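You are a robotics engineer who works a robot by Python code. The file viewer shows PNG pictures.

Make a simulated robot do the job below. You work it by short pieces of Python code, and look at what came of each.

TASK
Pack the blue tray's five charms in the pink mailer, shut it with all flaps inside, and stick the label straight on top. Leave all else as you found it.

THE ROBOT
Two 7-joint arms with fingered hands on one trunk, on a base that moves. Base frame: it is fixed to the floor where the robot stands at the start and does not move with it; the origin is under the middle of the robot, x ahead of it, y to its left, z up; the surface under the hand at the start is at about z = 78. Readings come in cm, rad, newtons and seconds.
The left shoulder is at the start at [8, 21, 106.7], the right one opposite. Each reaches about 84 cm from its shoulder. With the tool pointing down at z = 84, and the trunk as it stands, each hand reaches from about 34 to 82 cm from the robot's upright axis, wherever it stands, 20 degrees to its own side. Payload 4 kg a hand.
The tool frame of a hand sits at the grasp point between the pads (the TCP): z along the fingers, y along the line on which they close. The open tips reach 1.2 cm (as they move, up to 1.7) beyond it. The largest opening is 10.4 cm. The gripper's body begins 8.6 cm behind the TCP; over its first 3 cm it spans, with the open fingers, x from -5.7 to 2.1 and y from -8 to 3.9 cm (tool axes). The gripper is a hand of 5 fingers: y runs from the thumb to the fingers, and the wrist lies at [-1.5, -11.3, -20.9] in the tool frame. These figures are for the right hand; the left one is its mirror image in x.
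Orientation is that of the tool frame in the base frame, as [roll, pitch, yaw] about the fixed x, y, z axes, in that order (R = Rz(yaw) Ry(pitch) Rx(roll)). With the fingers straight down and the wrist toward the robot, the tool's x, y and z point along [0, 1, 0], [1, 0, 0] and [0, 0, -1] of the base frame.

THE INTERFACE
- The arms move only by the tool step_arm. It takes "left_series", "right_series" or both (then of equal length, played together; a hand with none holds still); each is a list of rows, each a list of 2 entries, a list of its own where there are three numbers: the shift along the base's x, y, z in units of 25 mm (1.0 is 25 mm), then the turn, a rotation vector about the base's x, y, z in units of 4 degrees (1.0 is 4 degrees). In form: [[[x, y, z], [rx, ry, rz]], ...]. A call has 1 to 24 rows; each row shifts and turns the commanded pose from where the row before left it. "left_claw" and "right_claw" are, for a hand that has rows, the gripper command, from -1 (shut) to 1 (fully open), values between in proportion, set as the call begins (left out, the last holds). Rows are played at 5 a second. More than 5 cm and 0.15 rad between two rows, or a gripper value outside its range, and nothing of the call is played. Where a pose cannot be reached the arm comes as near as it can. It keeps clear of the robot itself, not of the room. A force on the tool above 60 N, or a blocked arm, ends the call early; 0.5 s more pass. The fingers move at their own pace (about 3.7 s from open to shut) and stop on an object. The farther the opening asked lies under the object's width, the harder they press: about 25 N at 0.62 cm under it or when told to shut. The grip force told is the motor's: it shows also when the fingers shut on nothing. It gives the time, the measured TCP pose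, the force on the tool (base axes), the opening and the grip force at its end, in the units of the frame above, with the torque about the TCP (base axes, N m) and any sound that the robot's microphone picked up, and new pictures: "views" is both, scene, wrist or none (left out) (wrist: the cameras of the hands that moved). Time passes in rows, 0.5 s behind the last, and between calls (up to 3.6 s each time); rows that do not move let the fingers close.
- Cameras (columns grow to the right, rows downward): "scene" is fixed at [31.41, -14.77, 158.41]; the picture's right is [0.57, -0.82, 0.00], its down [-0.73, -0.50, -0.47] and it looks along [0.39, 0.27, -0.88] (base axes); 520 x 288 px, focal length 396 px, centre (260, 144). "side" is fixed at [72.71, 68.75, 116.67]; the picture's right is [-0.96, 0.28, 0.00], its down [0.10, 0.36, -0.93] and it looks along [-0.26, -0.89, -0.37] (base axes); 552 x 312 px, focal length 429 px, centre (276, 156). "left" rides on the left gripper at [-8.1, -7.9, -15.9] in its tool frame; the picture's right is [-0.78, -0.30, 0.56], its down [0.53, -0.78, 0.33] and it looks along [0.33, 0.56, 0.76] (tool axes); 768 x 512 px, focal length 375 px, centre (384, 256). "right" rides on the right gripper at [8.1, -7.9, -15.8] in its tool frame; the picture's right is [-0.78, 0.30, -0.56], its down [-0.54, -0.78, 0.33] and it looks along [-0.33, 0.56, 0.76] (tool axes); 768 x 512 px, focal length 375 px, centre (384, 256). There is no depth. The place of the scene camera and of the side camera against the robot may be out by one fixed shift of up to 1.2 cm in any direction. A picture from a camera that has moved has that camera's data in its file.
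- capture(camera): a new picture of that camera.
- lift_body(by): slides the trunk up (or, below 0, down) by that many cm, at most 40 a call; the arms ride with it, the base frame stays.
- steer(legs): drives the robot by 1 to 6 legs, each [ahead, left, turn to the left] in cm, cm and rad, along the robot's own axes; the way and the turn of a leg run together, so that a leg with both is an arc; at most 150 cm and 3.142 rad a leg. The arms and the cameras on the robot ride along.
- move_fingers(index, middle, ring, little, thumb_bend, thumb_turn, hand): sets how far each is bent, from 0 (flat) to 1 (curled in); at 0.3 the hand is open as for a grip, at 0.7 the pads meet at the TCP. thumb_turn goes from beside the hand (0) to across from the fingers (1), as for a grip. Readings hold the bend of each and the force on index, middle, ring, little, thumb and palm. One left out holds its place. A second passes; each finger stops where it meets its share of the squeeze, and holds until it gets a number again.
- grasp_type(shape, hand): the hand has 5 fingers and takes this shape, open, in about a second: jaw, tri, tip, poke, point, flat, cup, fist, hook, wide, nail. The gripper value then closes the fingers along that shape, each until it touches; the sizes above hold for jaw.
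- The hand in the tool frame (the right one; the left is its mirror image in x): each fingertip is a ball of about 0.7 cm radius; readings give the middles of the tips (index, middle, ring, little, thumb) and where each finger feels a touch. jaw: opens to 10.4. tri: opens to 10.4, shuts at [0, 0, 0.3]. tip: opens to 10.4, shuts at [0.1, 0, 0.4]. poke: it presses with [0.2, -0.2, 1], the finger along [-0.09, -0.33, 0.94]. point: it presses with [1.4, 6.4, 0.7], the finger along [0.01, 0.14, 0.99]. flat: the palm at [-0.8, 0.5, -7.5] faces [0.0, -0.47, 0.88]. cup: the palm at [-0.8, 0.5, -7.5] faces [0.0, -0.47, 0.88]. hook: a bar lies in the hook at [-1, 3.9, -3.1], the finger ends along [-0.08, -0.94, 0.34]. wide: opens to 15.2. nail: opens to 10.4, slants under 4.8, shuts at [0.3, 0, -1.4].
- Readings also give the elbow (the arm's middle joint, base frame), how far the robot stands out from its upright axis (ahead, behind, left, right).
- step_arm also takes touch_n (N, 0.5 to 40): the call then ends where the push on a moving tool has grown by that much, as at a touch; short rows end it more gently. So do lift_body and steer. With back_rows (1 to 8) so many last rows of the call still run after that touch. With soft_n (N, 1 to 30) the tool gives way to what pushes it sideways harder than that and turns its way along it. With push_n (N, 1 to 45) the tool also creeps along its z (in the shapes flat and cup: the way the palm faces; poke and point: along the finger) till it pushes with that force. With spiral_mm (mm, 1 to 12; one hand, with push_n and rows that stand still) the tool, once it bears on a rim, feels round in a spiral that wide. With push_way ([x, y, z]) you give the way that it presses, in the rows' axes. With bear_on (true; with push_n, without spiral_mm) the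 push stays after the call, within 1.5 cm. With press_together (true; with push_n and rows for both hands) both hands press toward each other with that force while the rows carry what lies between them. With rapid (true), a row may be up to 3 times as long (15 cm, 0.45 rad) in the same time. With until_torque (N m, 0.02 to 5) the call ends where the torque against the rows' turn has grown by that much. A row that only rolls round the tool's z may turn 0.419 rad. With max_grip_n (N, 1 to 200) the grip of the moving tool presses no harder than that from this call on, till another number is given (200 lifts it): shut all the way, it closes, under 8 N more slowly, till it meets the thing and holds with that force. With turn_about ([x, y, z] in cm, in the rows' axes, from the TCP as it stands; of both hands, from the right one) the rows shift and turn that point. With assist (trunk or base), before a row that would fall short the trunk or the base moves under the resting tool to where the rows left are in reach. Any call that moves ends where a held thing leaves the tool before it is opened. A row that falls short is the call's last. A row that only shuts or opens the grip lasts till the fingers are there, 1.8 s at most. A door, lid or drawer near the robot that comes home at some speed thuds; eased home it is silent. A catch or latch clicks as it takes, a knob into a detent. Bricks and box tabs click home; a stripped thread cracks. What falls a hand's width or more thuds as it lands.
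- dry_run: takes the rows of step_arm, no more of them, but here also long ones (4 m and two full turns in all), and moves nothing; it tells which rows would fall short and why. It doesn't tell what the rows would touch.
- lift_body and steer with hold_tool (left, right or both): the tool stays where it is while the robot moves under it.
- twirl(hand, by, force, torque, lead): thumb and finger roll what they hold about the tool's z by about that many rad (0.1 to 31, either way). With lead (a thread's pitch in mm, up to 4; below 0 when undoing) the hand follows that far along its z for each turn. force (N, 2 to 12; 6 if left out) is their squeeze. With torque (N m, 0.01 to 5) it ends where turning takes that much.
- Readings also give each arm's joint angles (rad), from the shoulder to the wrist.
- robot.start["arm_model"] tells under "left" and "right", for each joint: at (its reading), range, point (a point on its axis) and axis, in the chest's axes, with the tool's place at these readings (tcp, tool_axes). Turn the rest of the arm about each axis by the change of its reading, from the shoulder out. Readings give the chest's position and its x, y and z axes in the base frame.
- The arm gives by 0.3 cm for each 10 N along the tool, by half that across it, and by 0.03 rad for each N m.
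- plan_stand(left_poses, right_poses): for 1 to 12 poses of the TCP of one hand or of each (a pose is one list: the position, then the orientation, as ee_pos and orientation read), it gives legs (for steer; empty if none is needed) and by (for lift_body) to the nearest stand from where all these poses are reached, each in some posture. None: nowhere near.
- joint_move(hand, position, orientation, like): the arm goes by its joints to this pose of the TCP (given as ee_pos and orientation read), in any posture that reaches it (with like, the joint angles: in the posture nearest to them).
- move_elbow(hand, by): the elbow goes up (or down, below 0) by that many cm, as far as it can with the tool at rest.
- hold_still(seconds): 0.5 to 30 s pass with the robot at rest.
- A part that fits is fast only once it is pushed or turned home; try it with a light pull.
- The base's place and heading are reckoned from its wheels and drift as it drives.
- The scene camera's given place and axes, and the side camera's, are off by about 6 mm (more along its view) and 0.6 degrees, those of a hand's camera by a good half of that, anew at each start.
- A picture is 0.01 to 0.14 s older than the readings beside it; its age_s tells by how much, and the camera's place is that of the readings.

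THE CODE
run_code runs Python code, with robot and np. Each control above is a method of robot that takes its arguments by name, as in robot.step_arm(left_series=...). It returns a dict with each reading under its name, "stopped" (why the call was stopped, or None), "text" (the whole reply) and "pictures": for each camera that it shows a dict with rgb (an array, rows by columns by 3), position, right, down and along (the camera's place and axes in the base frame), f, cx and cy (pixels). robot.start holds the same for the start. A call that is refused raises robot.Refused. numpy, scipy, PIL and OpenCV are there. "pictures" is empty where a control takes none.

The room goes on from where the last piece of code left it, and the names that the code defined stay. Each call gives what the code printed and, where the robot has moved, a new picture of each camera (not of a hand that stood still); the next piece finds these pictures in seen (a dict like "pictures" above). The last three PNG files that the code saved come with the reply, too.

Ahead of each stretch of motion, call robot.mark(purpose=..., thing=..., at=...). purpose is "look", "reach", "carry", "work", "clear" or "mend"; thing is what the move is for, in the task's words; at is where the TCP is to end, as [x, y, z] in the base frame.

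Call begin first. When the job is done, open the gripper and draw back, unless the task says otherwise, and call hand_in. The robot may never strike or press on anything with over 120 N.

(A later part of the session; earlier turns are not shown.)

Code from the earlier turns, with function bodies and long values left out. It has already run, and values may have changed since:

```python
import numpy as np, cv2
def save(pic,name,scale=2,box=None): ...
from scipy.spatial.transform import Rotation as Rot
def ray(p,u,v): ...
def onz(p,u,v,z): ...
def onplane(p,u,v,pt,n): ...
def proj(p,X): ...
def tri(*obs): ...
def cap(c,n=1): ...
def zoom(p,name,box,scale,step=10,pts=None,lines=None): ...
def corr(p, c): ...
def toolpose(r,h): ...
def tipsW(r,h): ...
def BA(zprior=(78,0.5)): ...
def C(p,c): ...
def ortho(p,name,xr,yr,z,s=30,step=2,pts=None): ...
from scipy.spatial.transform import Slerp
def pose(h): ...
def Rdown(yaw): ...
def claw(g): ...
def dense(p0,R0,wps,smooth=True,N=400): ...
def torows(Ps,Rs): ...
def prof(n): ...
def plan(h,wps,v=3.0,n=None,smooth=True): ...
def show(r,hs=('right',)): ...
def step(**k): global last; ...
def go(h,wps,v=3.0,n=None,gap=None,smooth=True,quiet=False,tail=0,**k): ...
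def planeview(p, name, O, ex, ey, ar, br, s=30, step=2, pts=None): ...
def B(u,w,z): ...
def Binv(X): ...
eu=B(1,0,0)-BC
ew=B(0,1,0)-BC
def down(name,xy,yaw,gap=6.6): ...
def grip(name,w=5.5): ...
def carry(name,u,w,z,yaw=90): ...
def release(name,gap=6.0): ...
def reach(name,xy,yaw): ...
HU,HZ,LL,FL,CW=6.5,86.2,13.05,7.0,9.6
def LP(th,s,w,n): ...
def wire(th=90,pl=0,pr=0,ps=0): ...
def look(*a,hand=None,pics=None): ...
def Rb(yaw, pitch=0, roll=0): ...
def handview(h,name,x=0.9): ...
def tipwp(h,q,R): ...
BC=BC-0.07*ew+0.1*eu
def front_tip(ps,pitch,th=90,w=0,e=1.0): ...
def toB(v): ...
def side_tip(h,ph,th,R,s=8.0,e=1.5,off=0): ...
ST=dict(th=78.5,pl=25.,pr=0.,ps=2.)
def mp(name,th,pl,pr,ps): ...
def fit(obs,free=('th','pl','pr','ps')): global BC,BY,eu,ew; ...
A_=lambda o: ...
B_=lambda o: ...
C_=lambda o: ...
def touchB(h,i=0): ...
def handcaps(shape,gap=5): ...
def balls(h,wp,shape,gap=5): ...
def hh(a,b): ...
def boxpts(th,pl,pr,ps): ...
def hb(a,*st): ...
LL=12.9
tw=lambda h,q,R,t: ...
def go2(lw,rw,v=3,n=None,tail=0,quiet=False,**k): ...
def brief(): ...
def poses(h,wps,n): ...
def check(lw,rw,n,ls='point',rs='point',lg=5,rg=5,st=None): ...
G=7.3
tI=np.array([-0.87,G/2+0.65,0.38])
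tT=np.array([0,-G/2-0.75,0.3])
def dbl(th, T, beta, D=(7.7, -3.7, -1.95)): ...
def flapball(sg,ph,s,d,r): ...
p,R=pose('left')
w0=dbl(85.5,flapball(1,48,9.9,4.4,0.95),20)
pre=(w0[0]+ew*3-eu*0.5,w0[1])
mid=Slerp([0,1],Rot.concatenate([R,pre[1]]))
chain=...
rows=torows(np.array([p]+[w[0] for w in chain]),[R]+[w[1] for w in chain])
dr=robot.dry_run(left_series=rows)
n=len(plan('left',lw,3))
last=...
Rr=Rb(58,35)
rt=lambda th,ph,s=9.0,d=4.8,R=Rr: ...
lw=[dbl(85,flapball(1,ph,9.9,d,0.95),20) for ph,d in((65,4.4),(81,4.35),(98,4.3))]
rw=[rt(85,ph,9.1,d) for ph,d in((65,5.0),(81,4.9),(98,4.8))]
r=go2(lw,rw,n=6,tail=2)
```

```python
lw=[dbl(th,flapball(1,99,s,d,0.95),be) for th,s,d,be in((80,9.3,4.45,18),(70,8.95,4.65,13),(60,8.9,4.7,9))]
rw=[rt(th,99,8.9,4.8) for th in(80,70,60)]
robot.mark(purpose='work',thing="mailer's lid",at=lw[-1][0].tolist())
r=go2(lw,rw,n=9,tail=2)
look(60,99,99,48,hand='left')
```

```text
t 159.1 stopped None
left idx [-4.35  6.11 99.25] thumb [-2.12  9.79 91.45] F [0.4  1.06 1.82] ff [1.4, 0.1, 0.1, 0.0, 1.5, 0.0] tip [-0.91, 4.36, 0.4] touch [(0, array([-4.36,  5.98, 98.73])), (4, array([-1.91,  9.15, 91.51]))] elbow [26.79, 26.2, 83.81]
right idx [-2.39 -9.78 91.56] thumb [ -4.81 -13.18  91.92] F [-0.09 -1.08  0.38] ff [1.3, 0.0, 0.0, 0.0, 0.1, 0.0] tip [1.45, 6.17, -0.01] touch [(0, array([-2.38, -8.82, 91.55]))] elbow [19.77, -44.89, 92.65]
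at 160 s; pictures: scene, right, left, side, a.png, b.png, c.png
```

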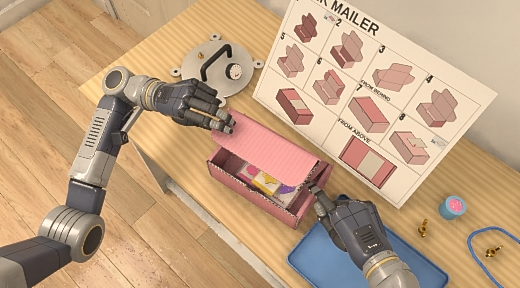

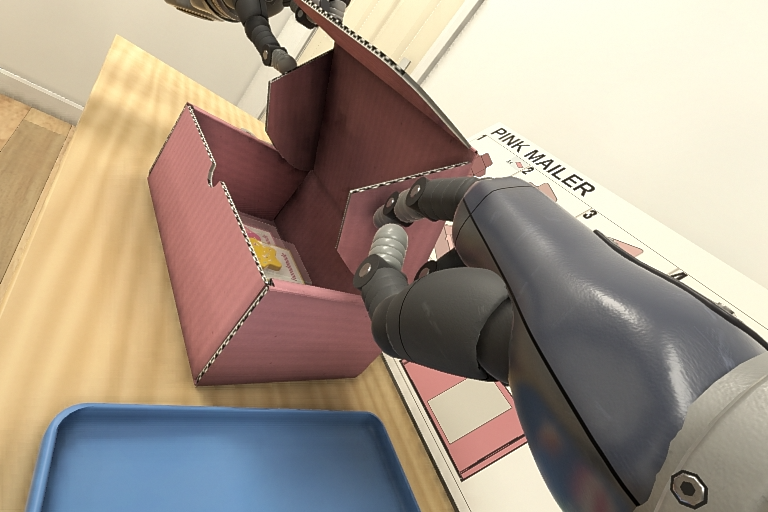

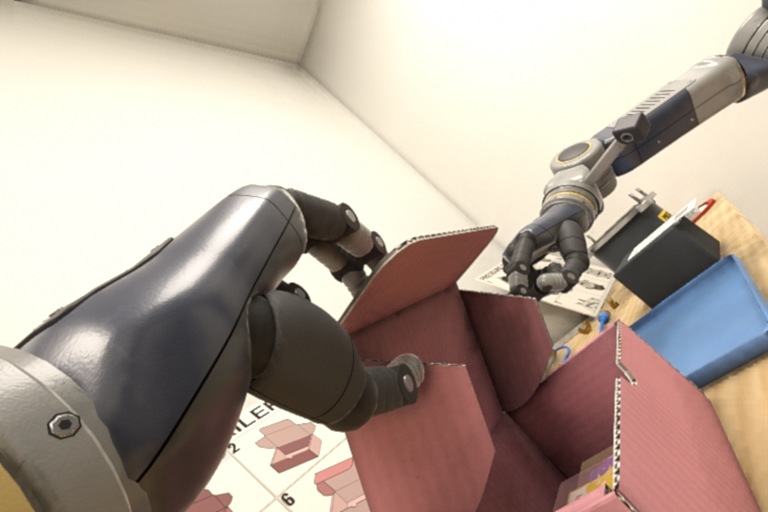

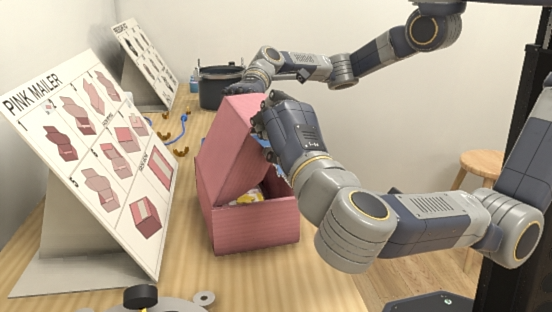

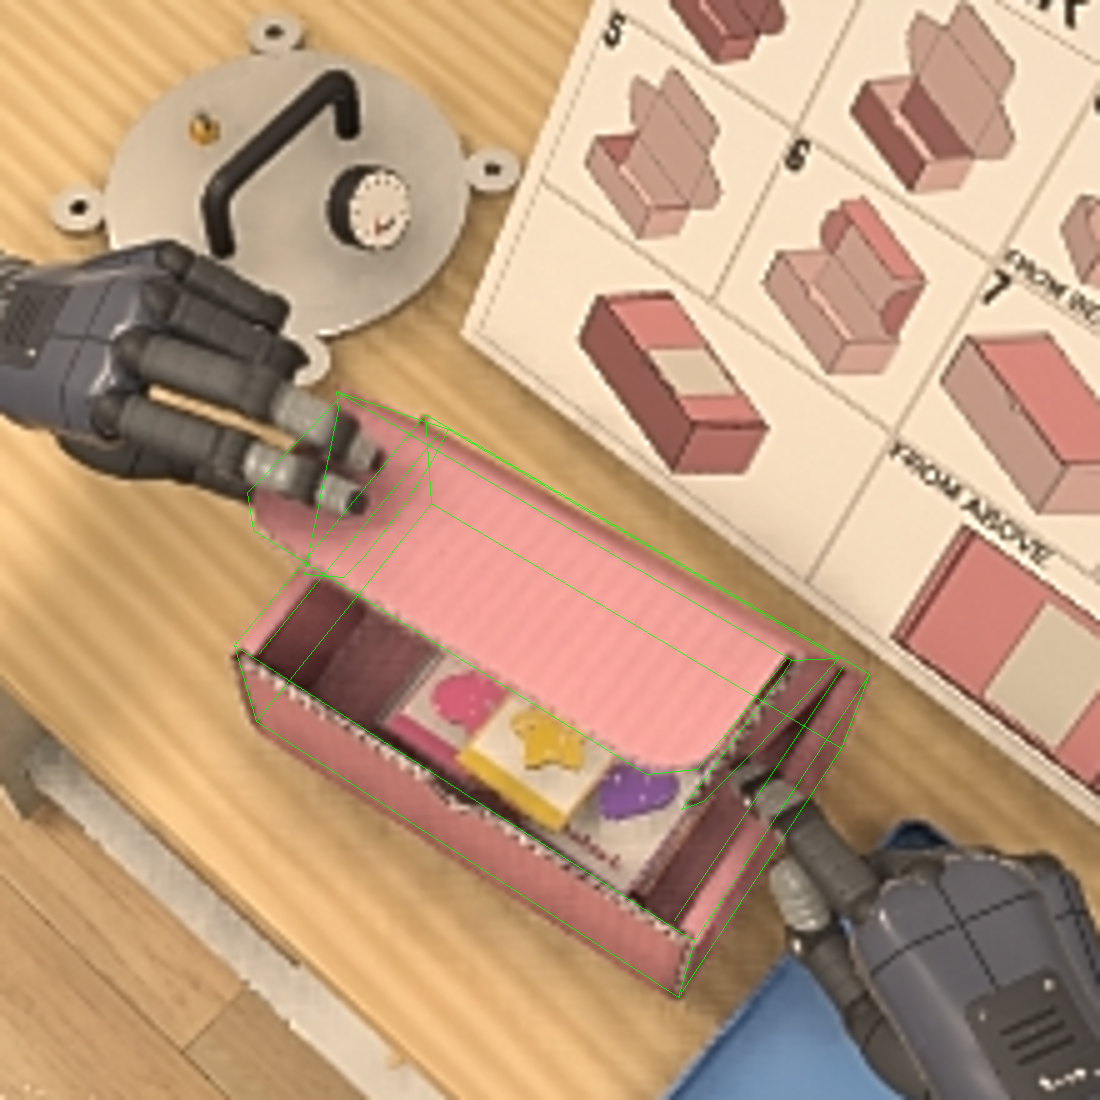

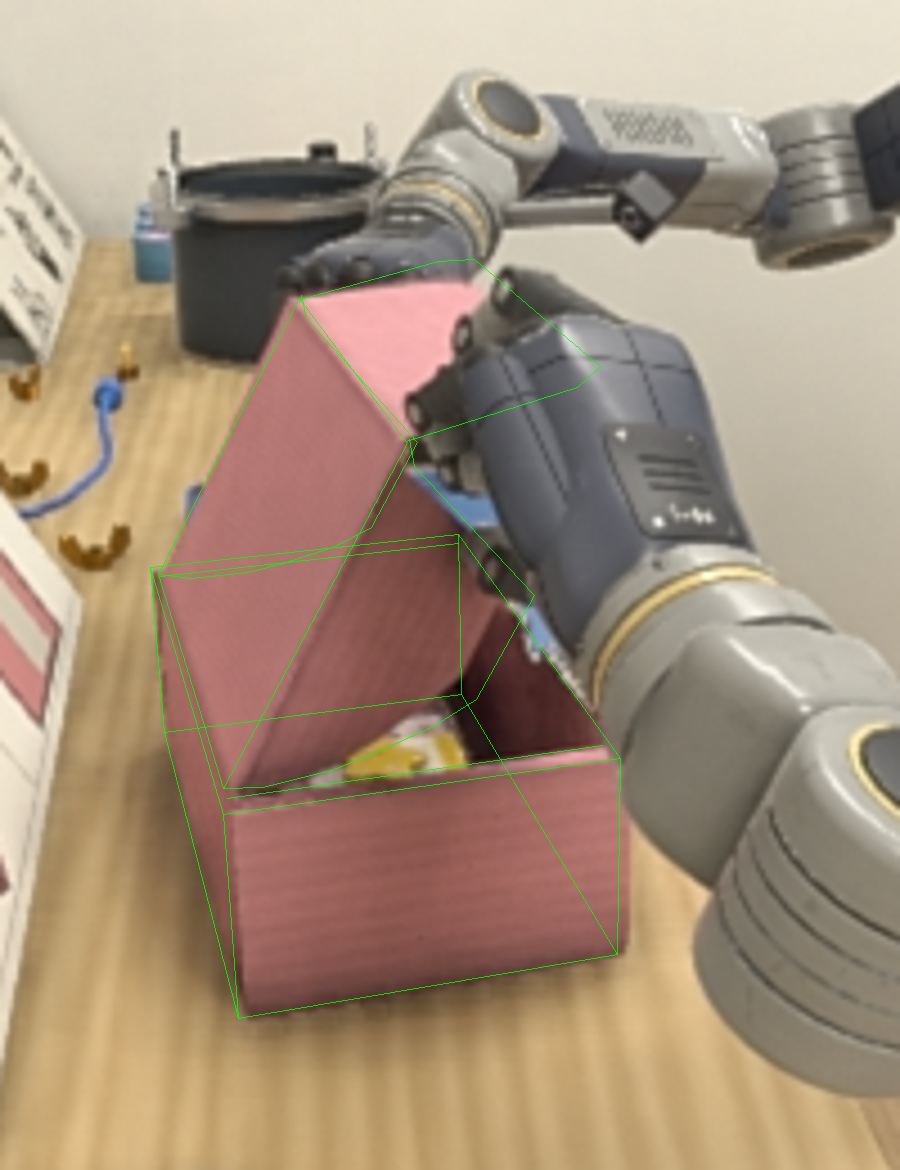

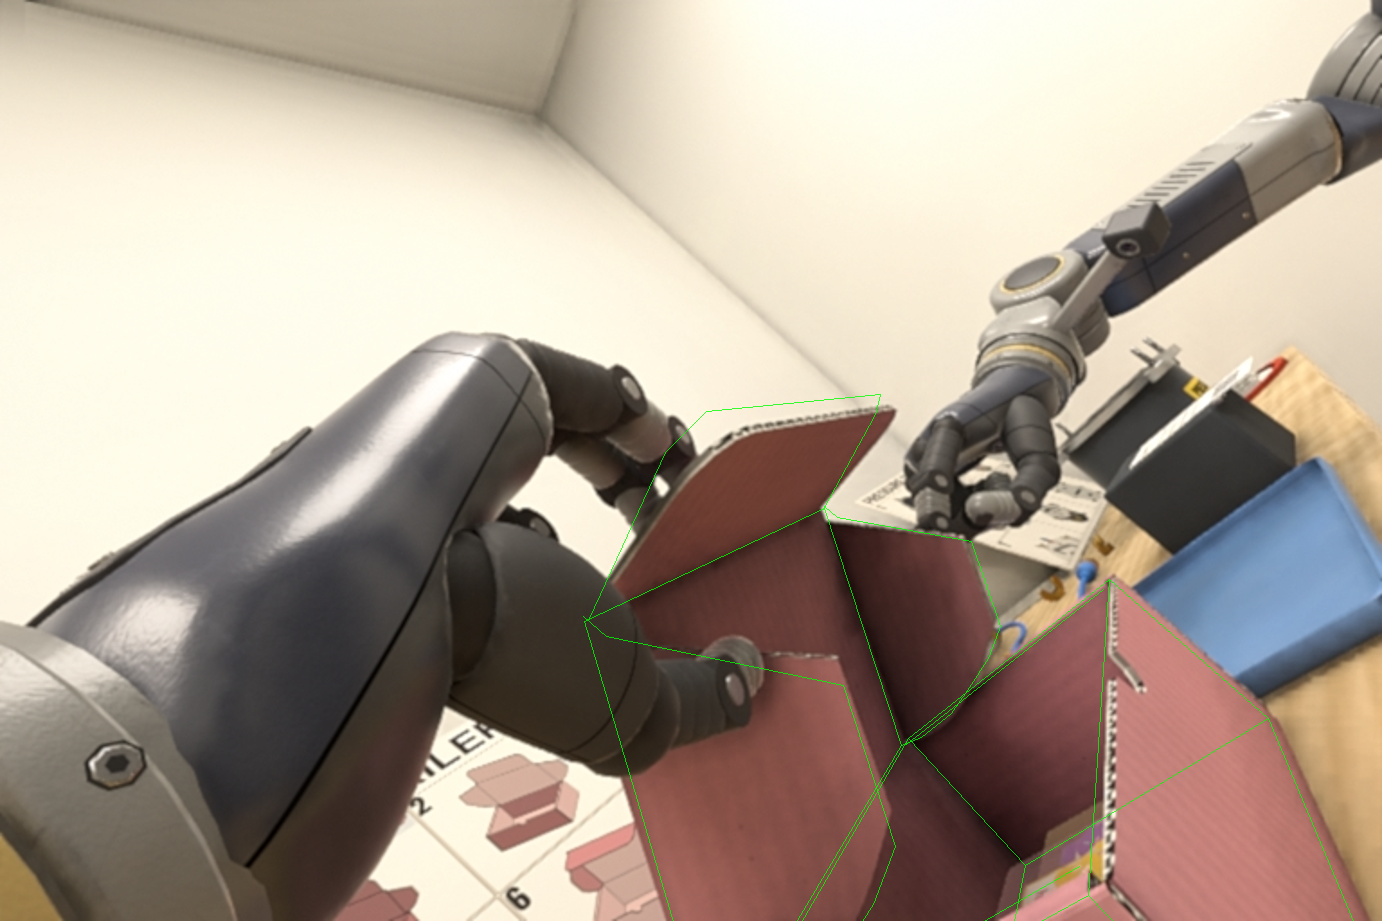

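```python
lw=[dbl(th,flapball(1,ph,s,d,0.95),be) for th,ph,s,d,be in((51,98,9.0,4.65,4),(42,96,9.1,4.6,0))]
rw=[rt(th,ph,8.9,4.8) for th,ph in((51,98),(42,96))]
robot.mark(purpose='work',thing="mailer's lid",at=lw[-1][0].tolist())
r=go2(lw,rw,n=6)
I=np.add(flapball(1,96,9.1,4.6,0.95),(7.7,-3.7,-1.95));D=np.array([6.85,-5.15,-1.75])
lw2=[dbl(42,I-D,0,D)];rw2=[tipwp('right',LP(42,9.2,-11.8,4.7),Rr)]
if not r['stopped']: r=go2(lw2,rw2,n=3,tail=2)
look(42,90,90,50)
```

```text
t 161.4 stopped None
left idx [-7.33  6.75 94.49] thumb [-3.99  9.52 89.97] F [-0.9  1.3  2.6] ff [1.9, 0.7, 0.0, 0.1, 1.5, 0.1] tip [-0.89, 3.16, 0.46] touch [(0, array([-7.17,  6.69, 94.03])), (1, array([-5.47,  6.88, 94.48])), (4, array([-3.39,  8.79, 89.77]))] elbow [27.64, 26.87, 84.66]
right idx [-3.42 -9.91 88.4 ] thumb [ -5.98 -13.39  88.65] F [-0.3 -1.8 -0.2] ff [1.2, 0.0, 0.0, 0.1, 0.0, 0.0] tip [1.35, 6.36, -0.03] touch [(0, array([-3.57, -9.04, 88.27]))] elbow [18.23, -44.32, 90.46]
t 162.9 stopped None
left idx [-7.56  6.8  94.48] thumb [-4.42 10.72 90.35] F [-0.77 -0.58  1.84] ff [2.0, 0.1, 0.0, 0.1, 0.3, 0.0] tip [-0.96, 3.25, 0.53] touch [(0, array([-7.39,  6.87, 94.03])), (4, array([-4.49, 10.03, 90.43]))] elbow [26.58, 27.19, 83.8]
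right idx [ -3.37 -12.01  88.84] thumb [ -5.93 -15.4   89.2 ] F [ 0.07  0.11 -0.31] ff [0.0, 0.0, 0.0, 0.0, 0.1, 0.1] tip [1.33, 6.24, 0.0] touch [] elbow [17.47, -44.66, 90.96]
at 163 s; pictures: scene, right, left, side, a.png, b.png
```

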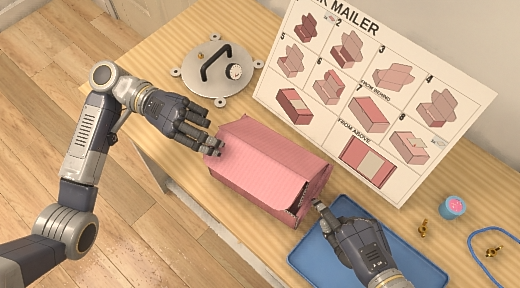

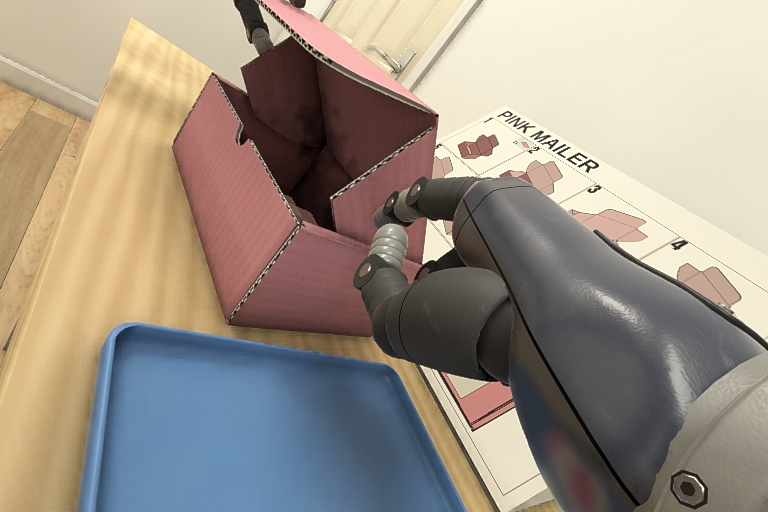

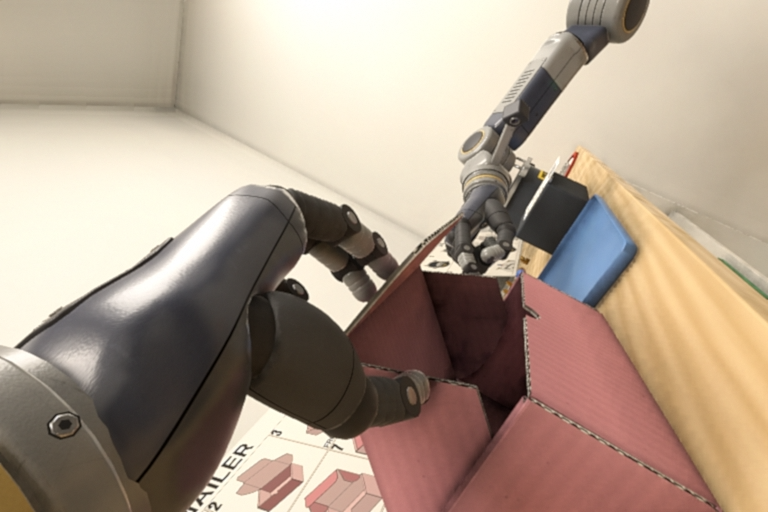

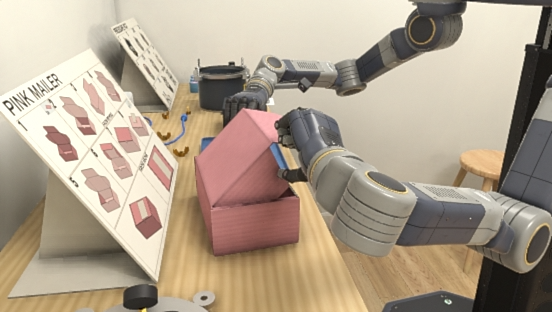

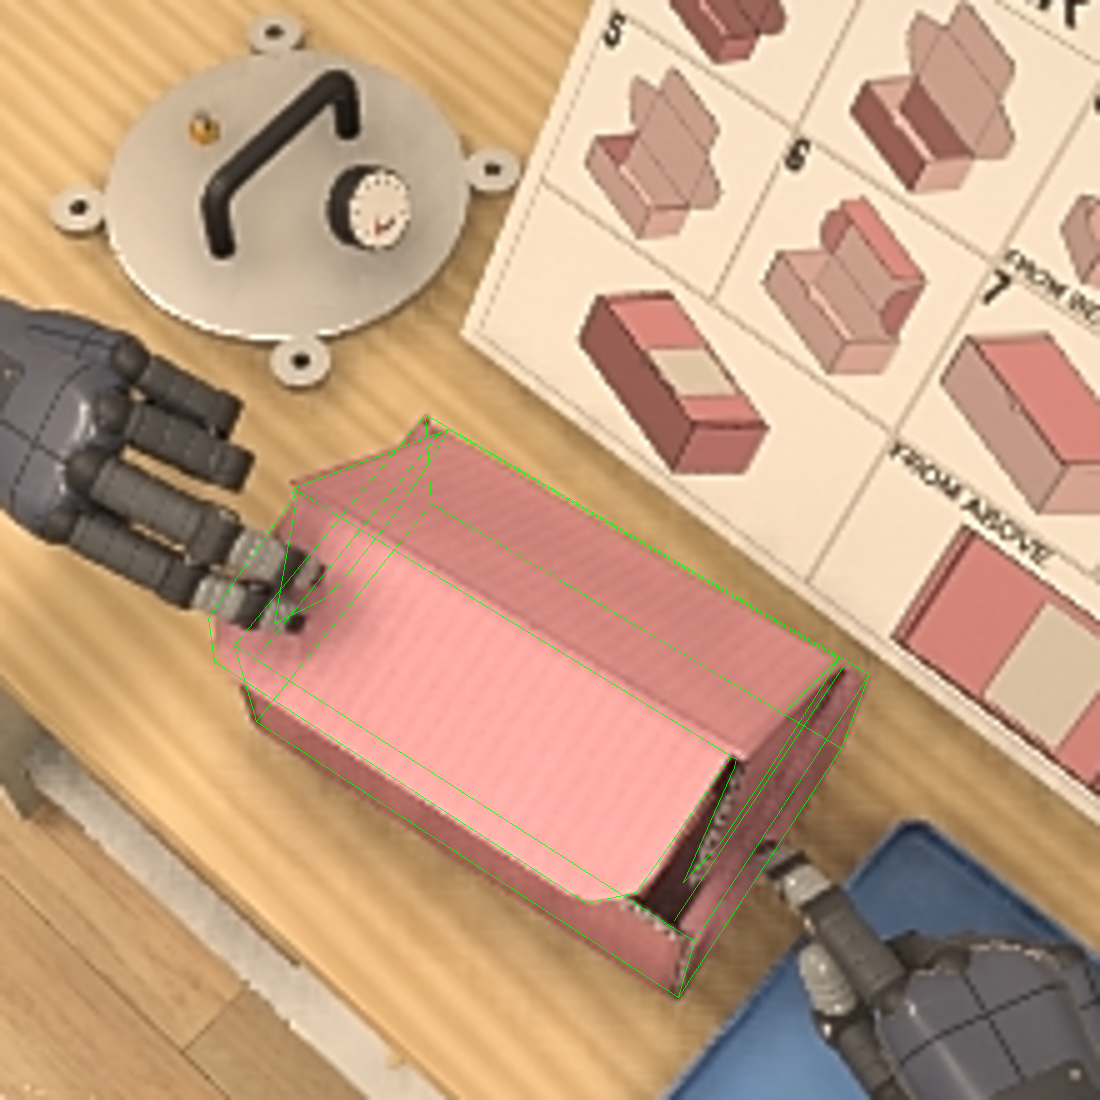

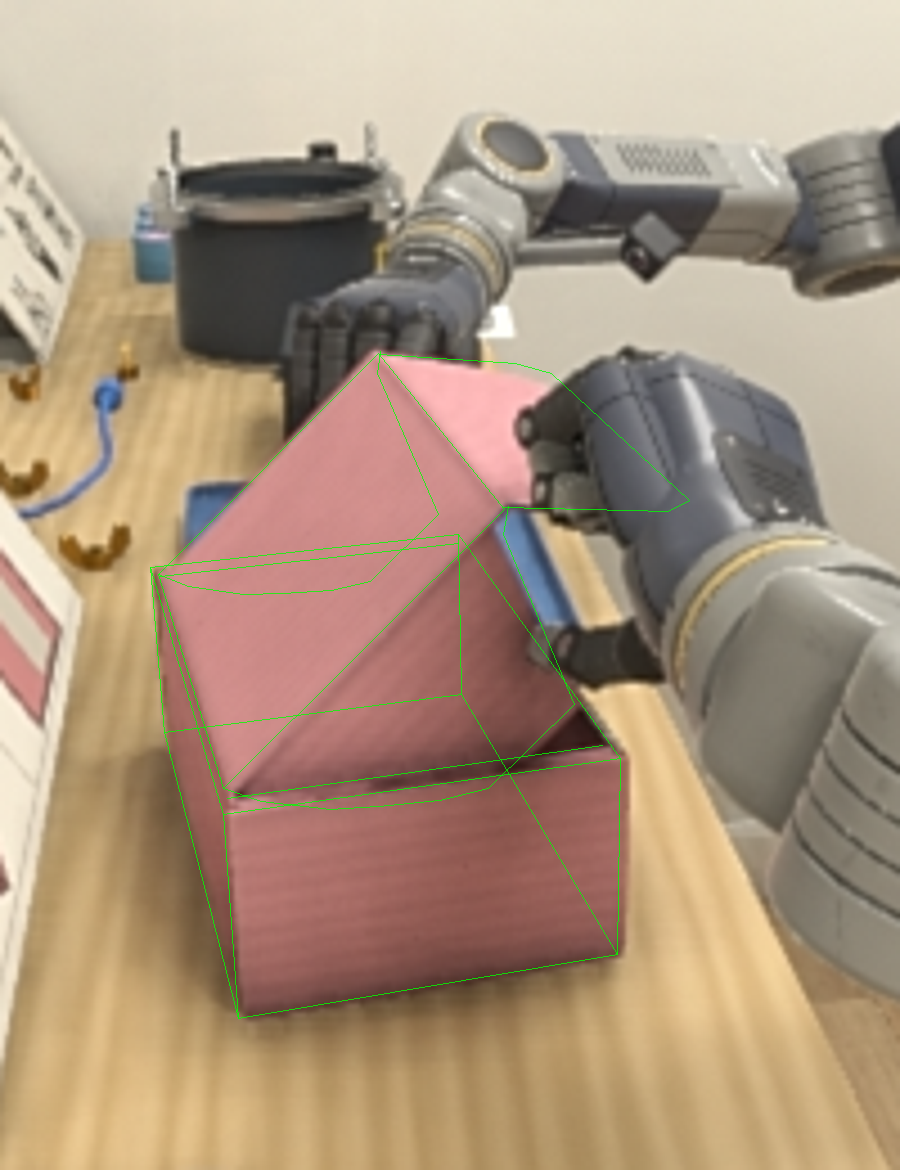

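```python
ST.update(th=42.5,pl=89.,pr=89.,ps=56.)
def fball(th,ps,d,w,r=0.85):
    f=np.radians(ps);return LP(th,LL+d*np.cos(f)+r*np.sin(f),w,d*np.sin(f)-r*np.cos(f))
print(fball(42.5,56,4.4,6.8),last['left_fingertips'],last['left_finger_gap'])
RT=Rb(12,50)
rw=[tipwp('right',(-6,-14,93),Rb(48,38)),tipwp('right',(-9,-8,98),Rb(28,45)),tipwp('right',fball(42.5,56,5.2,2.2,2.4),RT),tipwp('right',fball(42,59,5.2,2.2),RT)]
n=len(plan('right',rw,2.8));check(None,rw,n,ls='tri',lg=6)
GB=7.5;tI2=np.array([-0.87,GB/2+0.65,0.38]);tT2=np.array([0,-GB/2-0.75,0.3])
for tilt in(8,14,20):
    RS=Rot.from_rotvec(-np.radians(tilt)*ew)*Rb(-85,0)
    ws=(B(7.75,0.3,84.6)-RS.apply(tI2),RS);a=balls('left',ws,'tri',GB)
    print(tilt,Binv(ws[0]+RS.apply(tT2)),'wrist',ws[0]+RS.apply([1.5,-11.3,-20.9]),hb(a,42,89,89,58),hh(a,balls('right',rw[-1],'point')))
    p,R=pose('left');print(robot.dry_run(left_series=torows(np.array([p,ws[0]+[0,3,10],ws[0]]),[R,RS,RS]))['text'][:300])
```

```text
[-7.49  6.8  94.71] [[-0.96, 3.25, 0.53], [0.84, 2.95, 0.39], [2.49, -0.58, -5.81], [3.64, -0.94, -6.2], [0.01, -3.18, 0.32]] 4.67
1 L  R {} hh 18.8 zmin 88.5 88.0
2 L  R {} hh 19.0 zmin 88.5 89.0
3 L  R {} hh 19.3 zmin 88.5 90.3
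4 L  R {} hh 19.4 zmin 88.5 91.6
5 L  R {} hh 18.6 zmin 88.5 92.8
6 L  R {} hh 17.3 zmin 88.5 94.0
7 L  R {} hh 15.6 zmin 88.5 95.0
8 L  R {} hh 14.0 zmin 88.5 95.4
9 L  R {} hh 12.3 zmin 88.5 95.1
10 L  R {} hh 10.0 zmin 88.5 94.7
11 L  R {} hh 7.6 zmin 88.5 94.1
12 L  R {} hh 5.3 zmin 88.5 93.4
13 L  R {} hh 3.8 zmin 88.5 92.5
14 L  R {'F': (1.4, [1.4, 6.3, 0.0])} hh 3.2 zmin 88.5 91.6
15 L  R {'F': (0.2, [1.4, 6.3, 0.0])} hh 3.1 zmin 88.5 90.4
16 L  R {'F': (-0.4, [1.4, 6.3, 0.0])} hh 3.1 zmin 88.5 89.7
8 [ 7.83  9.24 84.69] wrist [ 65.69  18.83 105.81] {'lid': (-0.0, [-0.0, -4.5, -1.5]), 'L': (0.0, [-0.0, -4.5, -1.5]), 'wall': (0.1, [-0.0, -4.5, -1.5])} (np.float64(10.2), [-8.4, -8.4, -16.5], [1.4, 6.3, 0.0])
every row is in reach
left fingertips at the last pose, as now bent (base frame): [[67.7, 4.1, 84.3], [69.4, 4.6, 84.7], [69.8, 8.2, 90.9], [70.9, 8.5, 91.6], [68.0, 10.6, 84.6]]
14 [ 7.82  9.24 84.7 ] wrist [ 63.49  18.83 105.49] {'lid': (-0.2, [-0.0, -4.5, -1.5]), 'L': (-0.2, [-0.0, -4.5, -1.5]), 'wall': (-0.1, [-0.0, -4.5, -1.5])} (np.float64(9.1), [-8.4, -8.4, -16.5], [1.4, 6.3, 0.0])
every row is in reach
left fingertips at the last pose, as now bent (base frame): [[67.7, 4.1, 84.3], [69.4, 4.6, 84.9], [69.1, 8.2, 91.1], [70.2, 8.5, 91.9], [68.0, 10.6, 84.6]]
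20 [ 7.81  9.24 84.71] wrist [ 61.33  18.82 104.94] {'lid': (-0.4, [-0.0, -4.5, -1.5]), 'L': (-0.3, [-0.0, -4.5, -1.5]), 'wall': (-0.3, [-0.0, -4.5, -1.5])} (np.float64(8.2), [-8.4, -8.4, -16.5], [1.4, 6.3, 0.0])
every row is in reach
left fingertips at the last pose, as now bent (base frame): [[67.7, 4.1, 84.3], [69.3, 4.6, 85.0], [68.4, 8.2, 91.2], [69.4, 8.5, 92.1], [68.0, 10.6, 84.7]]
at 163 s; pictures: scene, side
```

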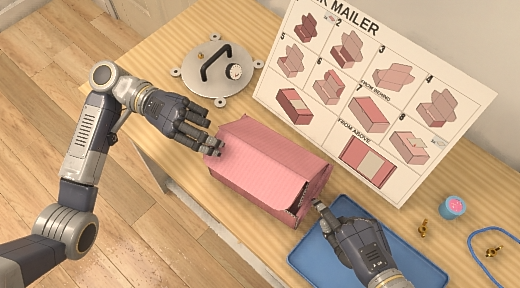

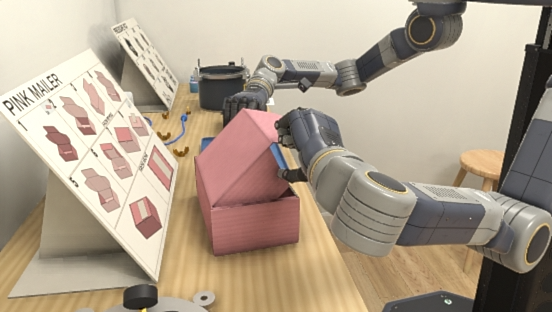

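```python
rw[-1]=tipwp('right',fball(42,60,5.2,2.2),RT)
robot.mark(purpose='reach',thing="mailer's front flap",at=rw[-1][0].tolist())
r=go('right',rw,2.8,quiet=True,tail=1);brief();print(r['left_finger_gap'])
look(42,89,89,60)
```

```text
t 167.2 stopped None
left idx [-7.41  7.03 94.31] thumb [-4.44 10.85 90.38] F [-1.1  0.4  0.9] ff [0.9, 0.1, 0.0, 0.0, 0.0, 0.1] tip [-0.92, 3.11, 0.55] touch [(0, array([-7.22,  7.09, 93.77]))] elbow [26.58, 27.19, 83.8]
right idx [-8.33  2.39 94.03] thumb [-12.57   1.68  93.16] F [-1.   0.3  1.9] ff [1.8, 0.0, 0.0, 0.0, 0.1, 0.0] tip [1.48, 6.38, 0.05] touch [(0, array([-8.21,  2.29, 93.51]))] elbow [12.53, -25.3, 77.51]
4.53
at 167 s; pictures: scene, right, side, a.png, b.png
```

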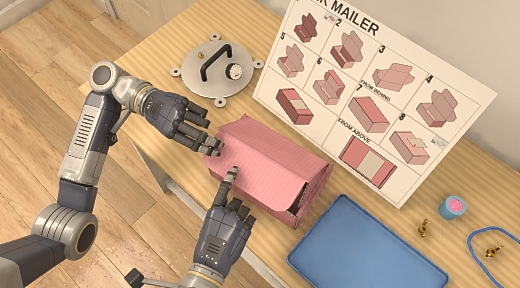

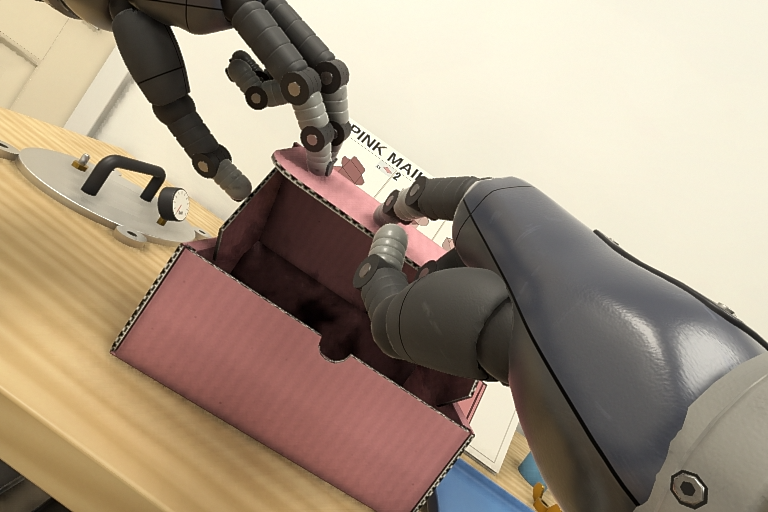

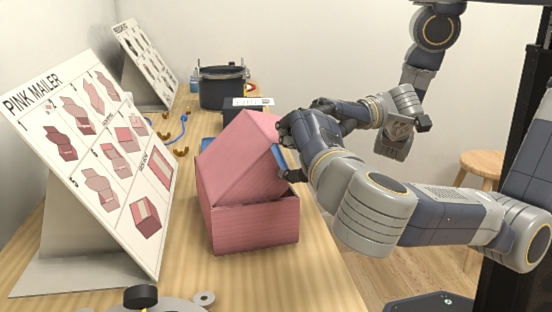

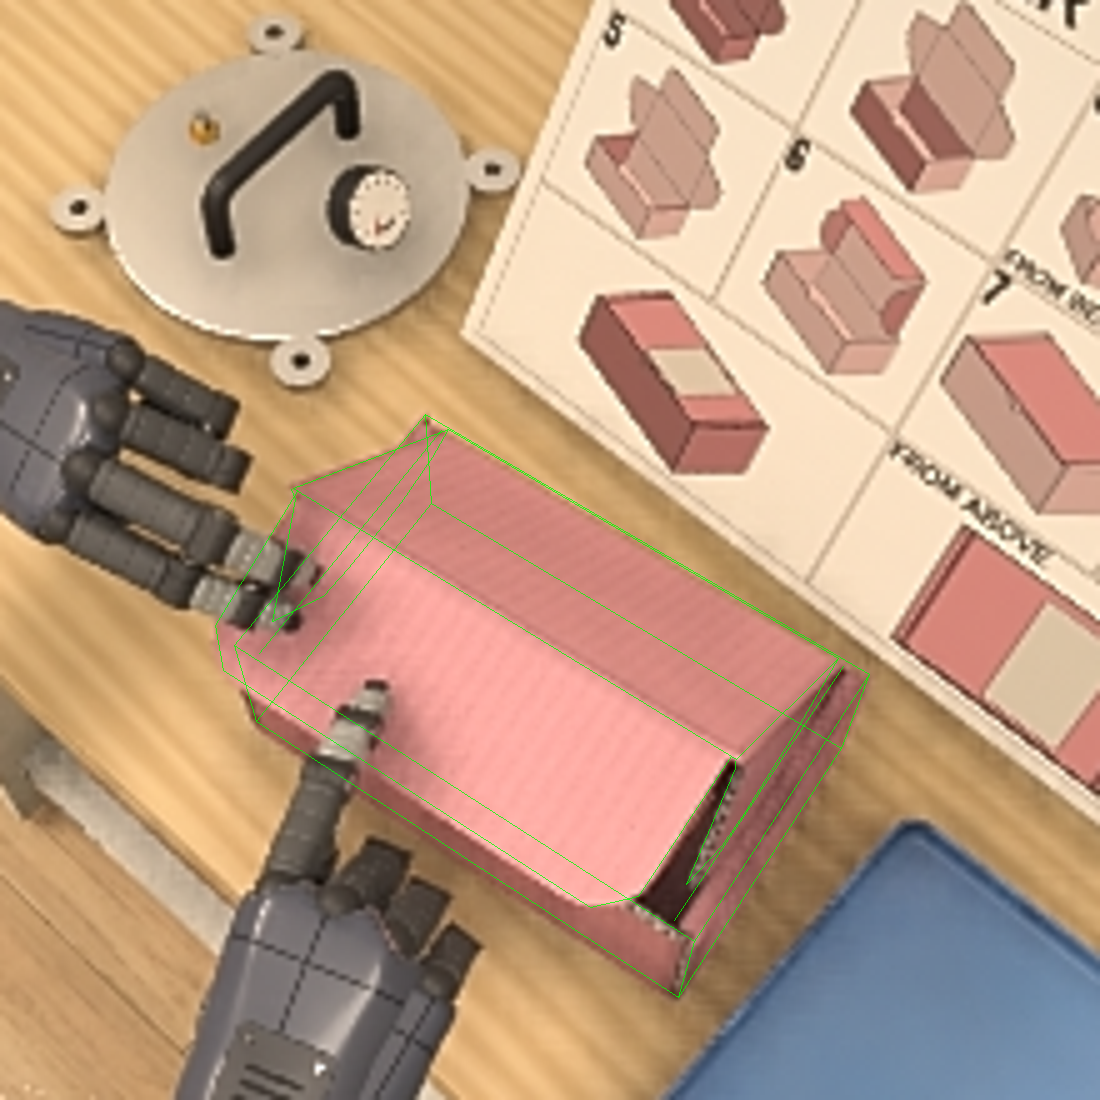

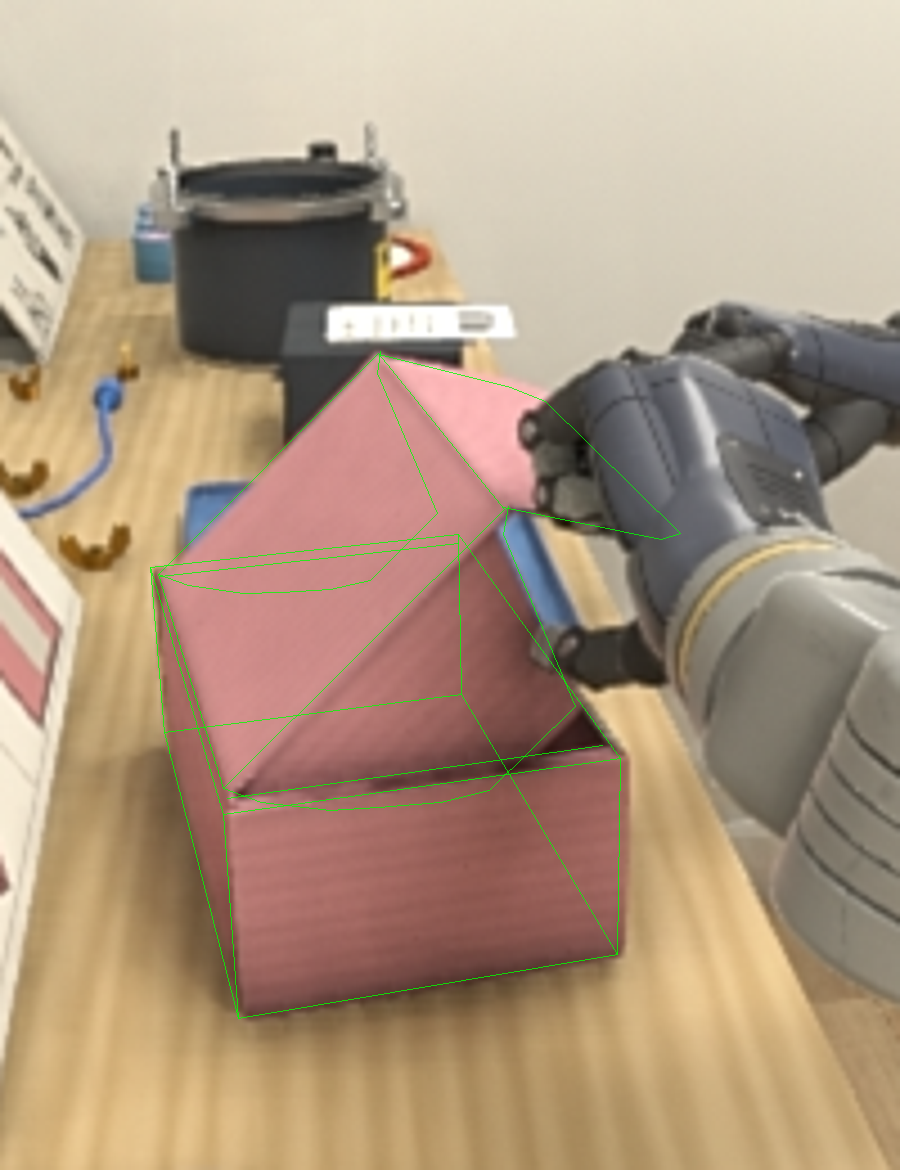

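```python
ST.update(th=42.,ps=60.)
RS=Rot.from_rotvec(-np.radians(10)*ew)*Rb(-85.5,0);ws=(B(7.8,-0.9,84.8)-RS.apply(tI2),RS)
p,R=pose('left');mid=Slerp([0,1],Rot.concatenate([R,RS]))
lw=[(p+ew*2.5+[0,0,2.0],R),(B(2.5,12.5,97),mid(0.5)),(ws[0]+ew*1.5+[0,0,6],mid(0.95)),ws]
n=len(plan('left',lw,2.8));check(lw,None,n,ls='tri',lg=GB)
robot.mark(purpose='reach',thing="pink mailer's back wall",at=ws[0].tolist())
r=go('left',lw,2.8,gap=GB,quiet=True);brief();print(r['left_finger_gap'])
look(42,89,89,60)
```

```text
1 L {} R  hh 3.7 zmin 88.9 89.5
2 L {} R  hh 5.2 zmin 89.9 89.5
3 L {} R  hh 6.1 zmin 90.9 89.5
4 L {} R  hh 6.5 zmin 91.6 89.5
5 L {} R  hh 7.1 zmin 92.4 89.5
6 L {} R  hh 8.1 zmin 93.0 89.5
7 L {} R  hh 9.4 zmin 93.5 89.5
8 L {} R  hh 10.6 zmin 93.9 89.5
9 L {} R  hh 11.4 zmin 93.9 89.5
10 L {} R  hh 11.9 zmin 93.4 89.5
11 L {} R  hh 12.6 zmin 92.5 89.5
12 L {} R  hh 13.2 zmin 91.3 89.5
13 L {} R  hh 13.2 zmin 90.0 89.5
14 L {} R  hh 12.5 zmin 88.3 89.5
15 L {'lid': (0.7, [-0.9, 4.4, 0.4]), 'L': (1.2, [-0.0, -4.5, 0.3]), 'wall': (0.9, [-0.9, 4.4, 0.4])} R  hh 10.7 zmin 86.2 89.5
16 L {'lid': (0.3, [-0.9, 4.6, -0.4]), 'L': (1.0, [-0.0, -4.5, -0.6]), 'wall': (0.4, [-0.9, 4.5, 0.0])} R  hh 9.6 zmin 84.8 89.5
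17 L {'lid': (0.1, [-0.0, -4.5, -1.5]), 'L': (0.8, [-0.0, -4.5, -1.5]), 'wall': (0.2, [-0.9, 4.9, -1.1])} R  hh 9.1 zmin 84.1 89.5
t 171.1 stopped None
left idx [ 7.89 -1.18 84.62] thumb [ 8.03  7.94 84.91] F [-0.1  0.2 -0.4] ff [0.0, 0.0, 0.0, 0.1, 0.1, 0.0] tip [-0.93, 4.47, 0.51] touch [] elbow [36.44, 23.58, 97.62]
right idx [-8.47  2.22 93.97] thumb [-12.55   1.67  93.17] F [-0.7  1.   1.8] ff [2.1, 0.0, 0.0, 0.0, 0.1, 0.0] tip [1.38, 6.2, -0.05] touch [(0, array([-8.37,  2.18, 93.44]))] elbow [12.94, -25.39, 77.3]
7.64
at 171 s; pictures: scene, right, left, side, a.png, b.png
```

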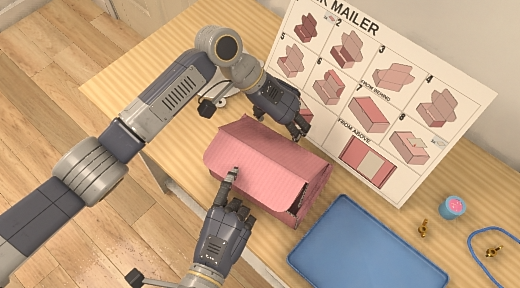

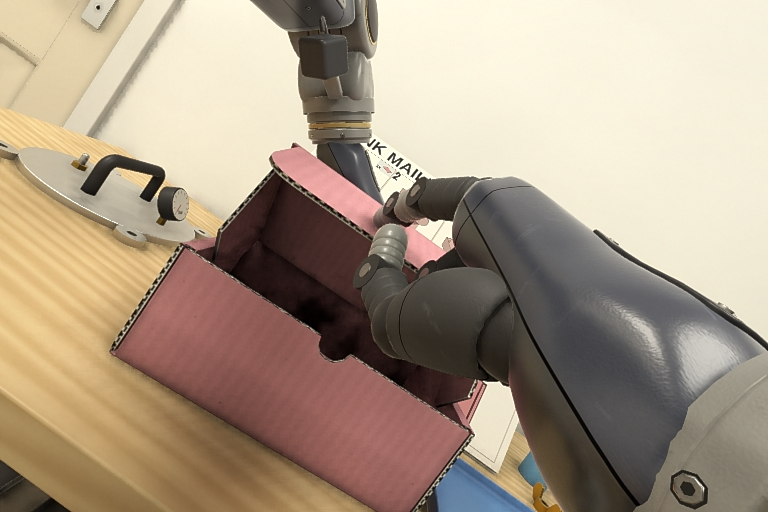

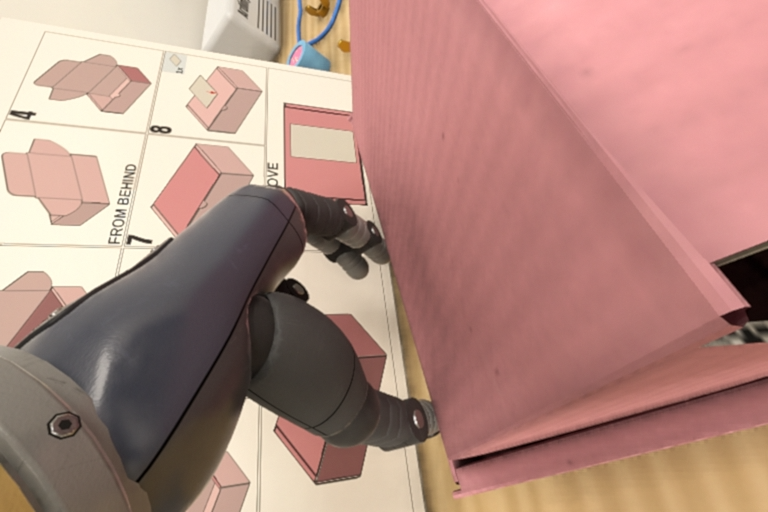

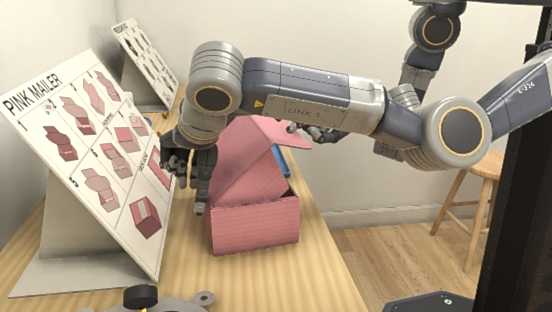

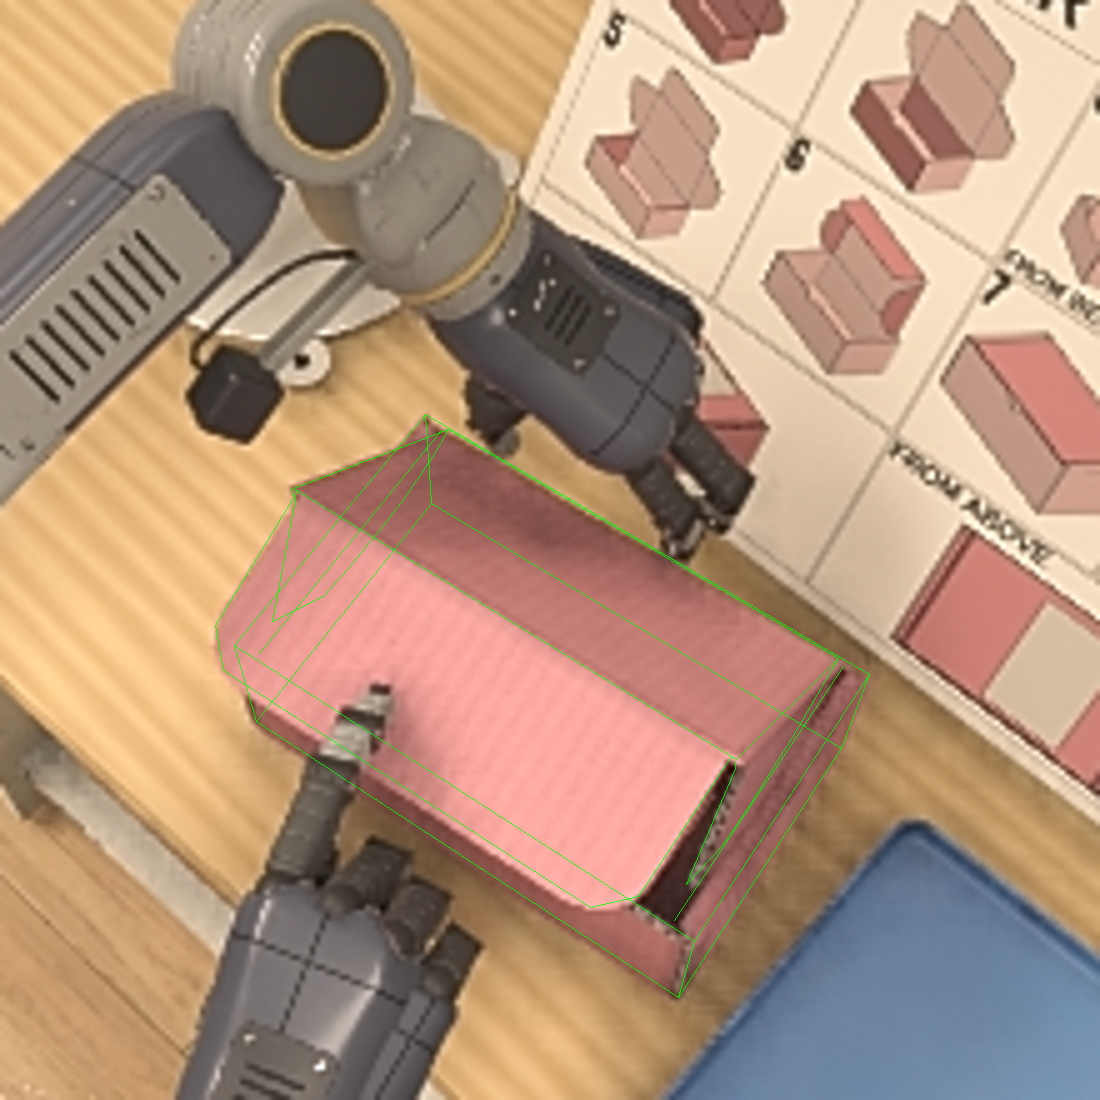

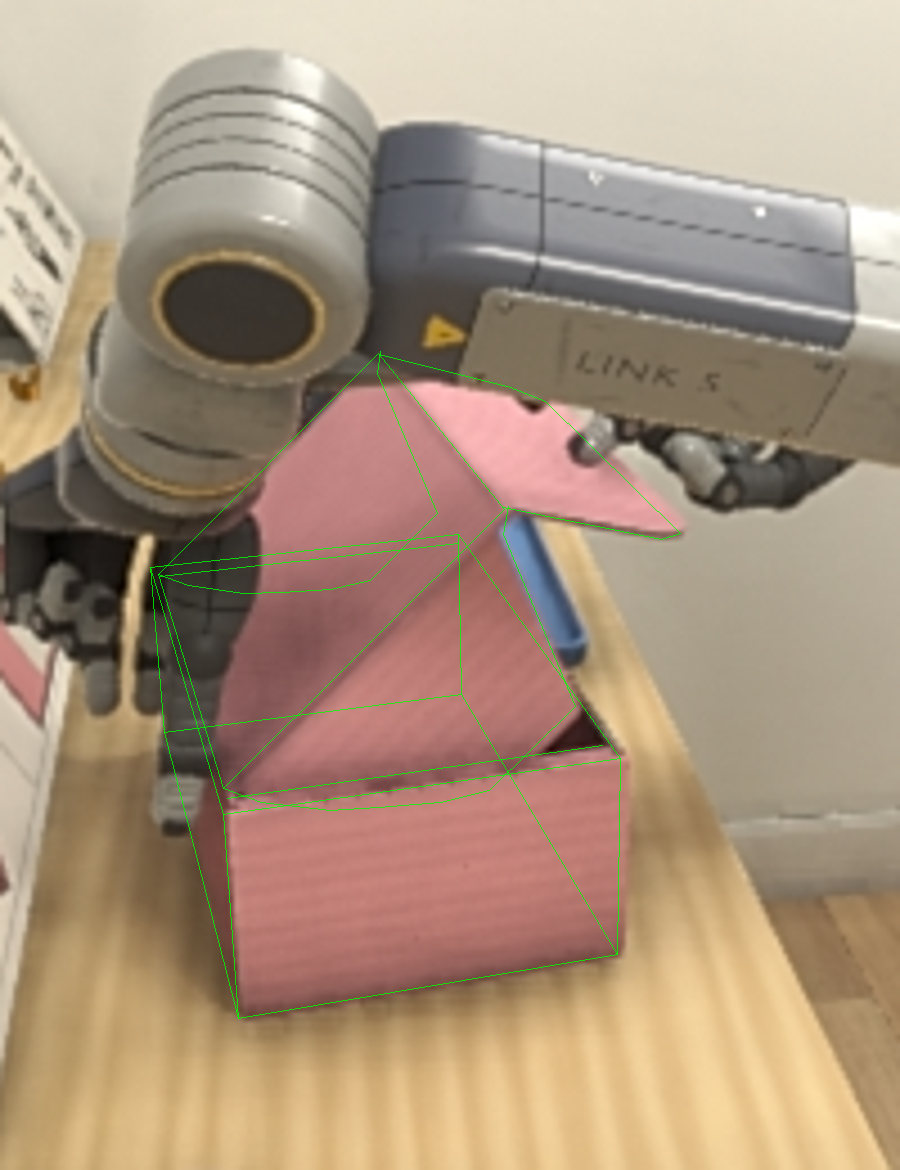

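```python
arc=[tipwp('right',fball(th,ps,d,2.2)+[du,0,0],RT) for th,ps,d,du in((42,75,5.1,0.3),(41,92,4.9,0.4),(39,103,4.75,0.4),(37.5,110,4.65,0.4))]
robot.mark(purpose='work',thing="mailer's front flap",at=arc[-1][0].tolist())
r=go('right',arc,0.9,quiet=True,tail=2);brief();print(r['left_finger_gap'])
BC=BC+0.25*eu
look(37.5,89,89,110,hand='right')
```

```text
t 173.6 stopped None
left idx [ 7.94 -1.11 84.83] thumb [ 7.97  7.95 84.87] F [1.57 0.49 0.07] ff [0.7, 0.0, 0.0, 0.0, 0.7, 0.1] tip [-0.87, 4.41, 0.36] touch [(0, array([ 7.1 , -1.56, 85.95])), (4, array([ 7.09,  8.04, 85.91]))] elbow [36.65, 23.8, 97.92]
right idx [-5.55  2.42 90.17] thumb [-9.74  1.75 89.28] F [-3.13 -0.69  3.27] ff [4.0, 0.1, 0.1, 0.1, 0.0, 0.0] tip [1.45, 6.35, 0.0] touch [(0, array([-4.82,  2.23, 90.27]))] elbow [11.09, -24.93, 77.28]
7.42
at 174 s; pictures: scene, right, side, a.png, b.png, c.png
```

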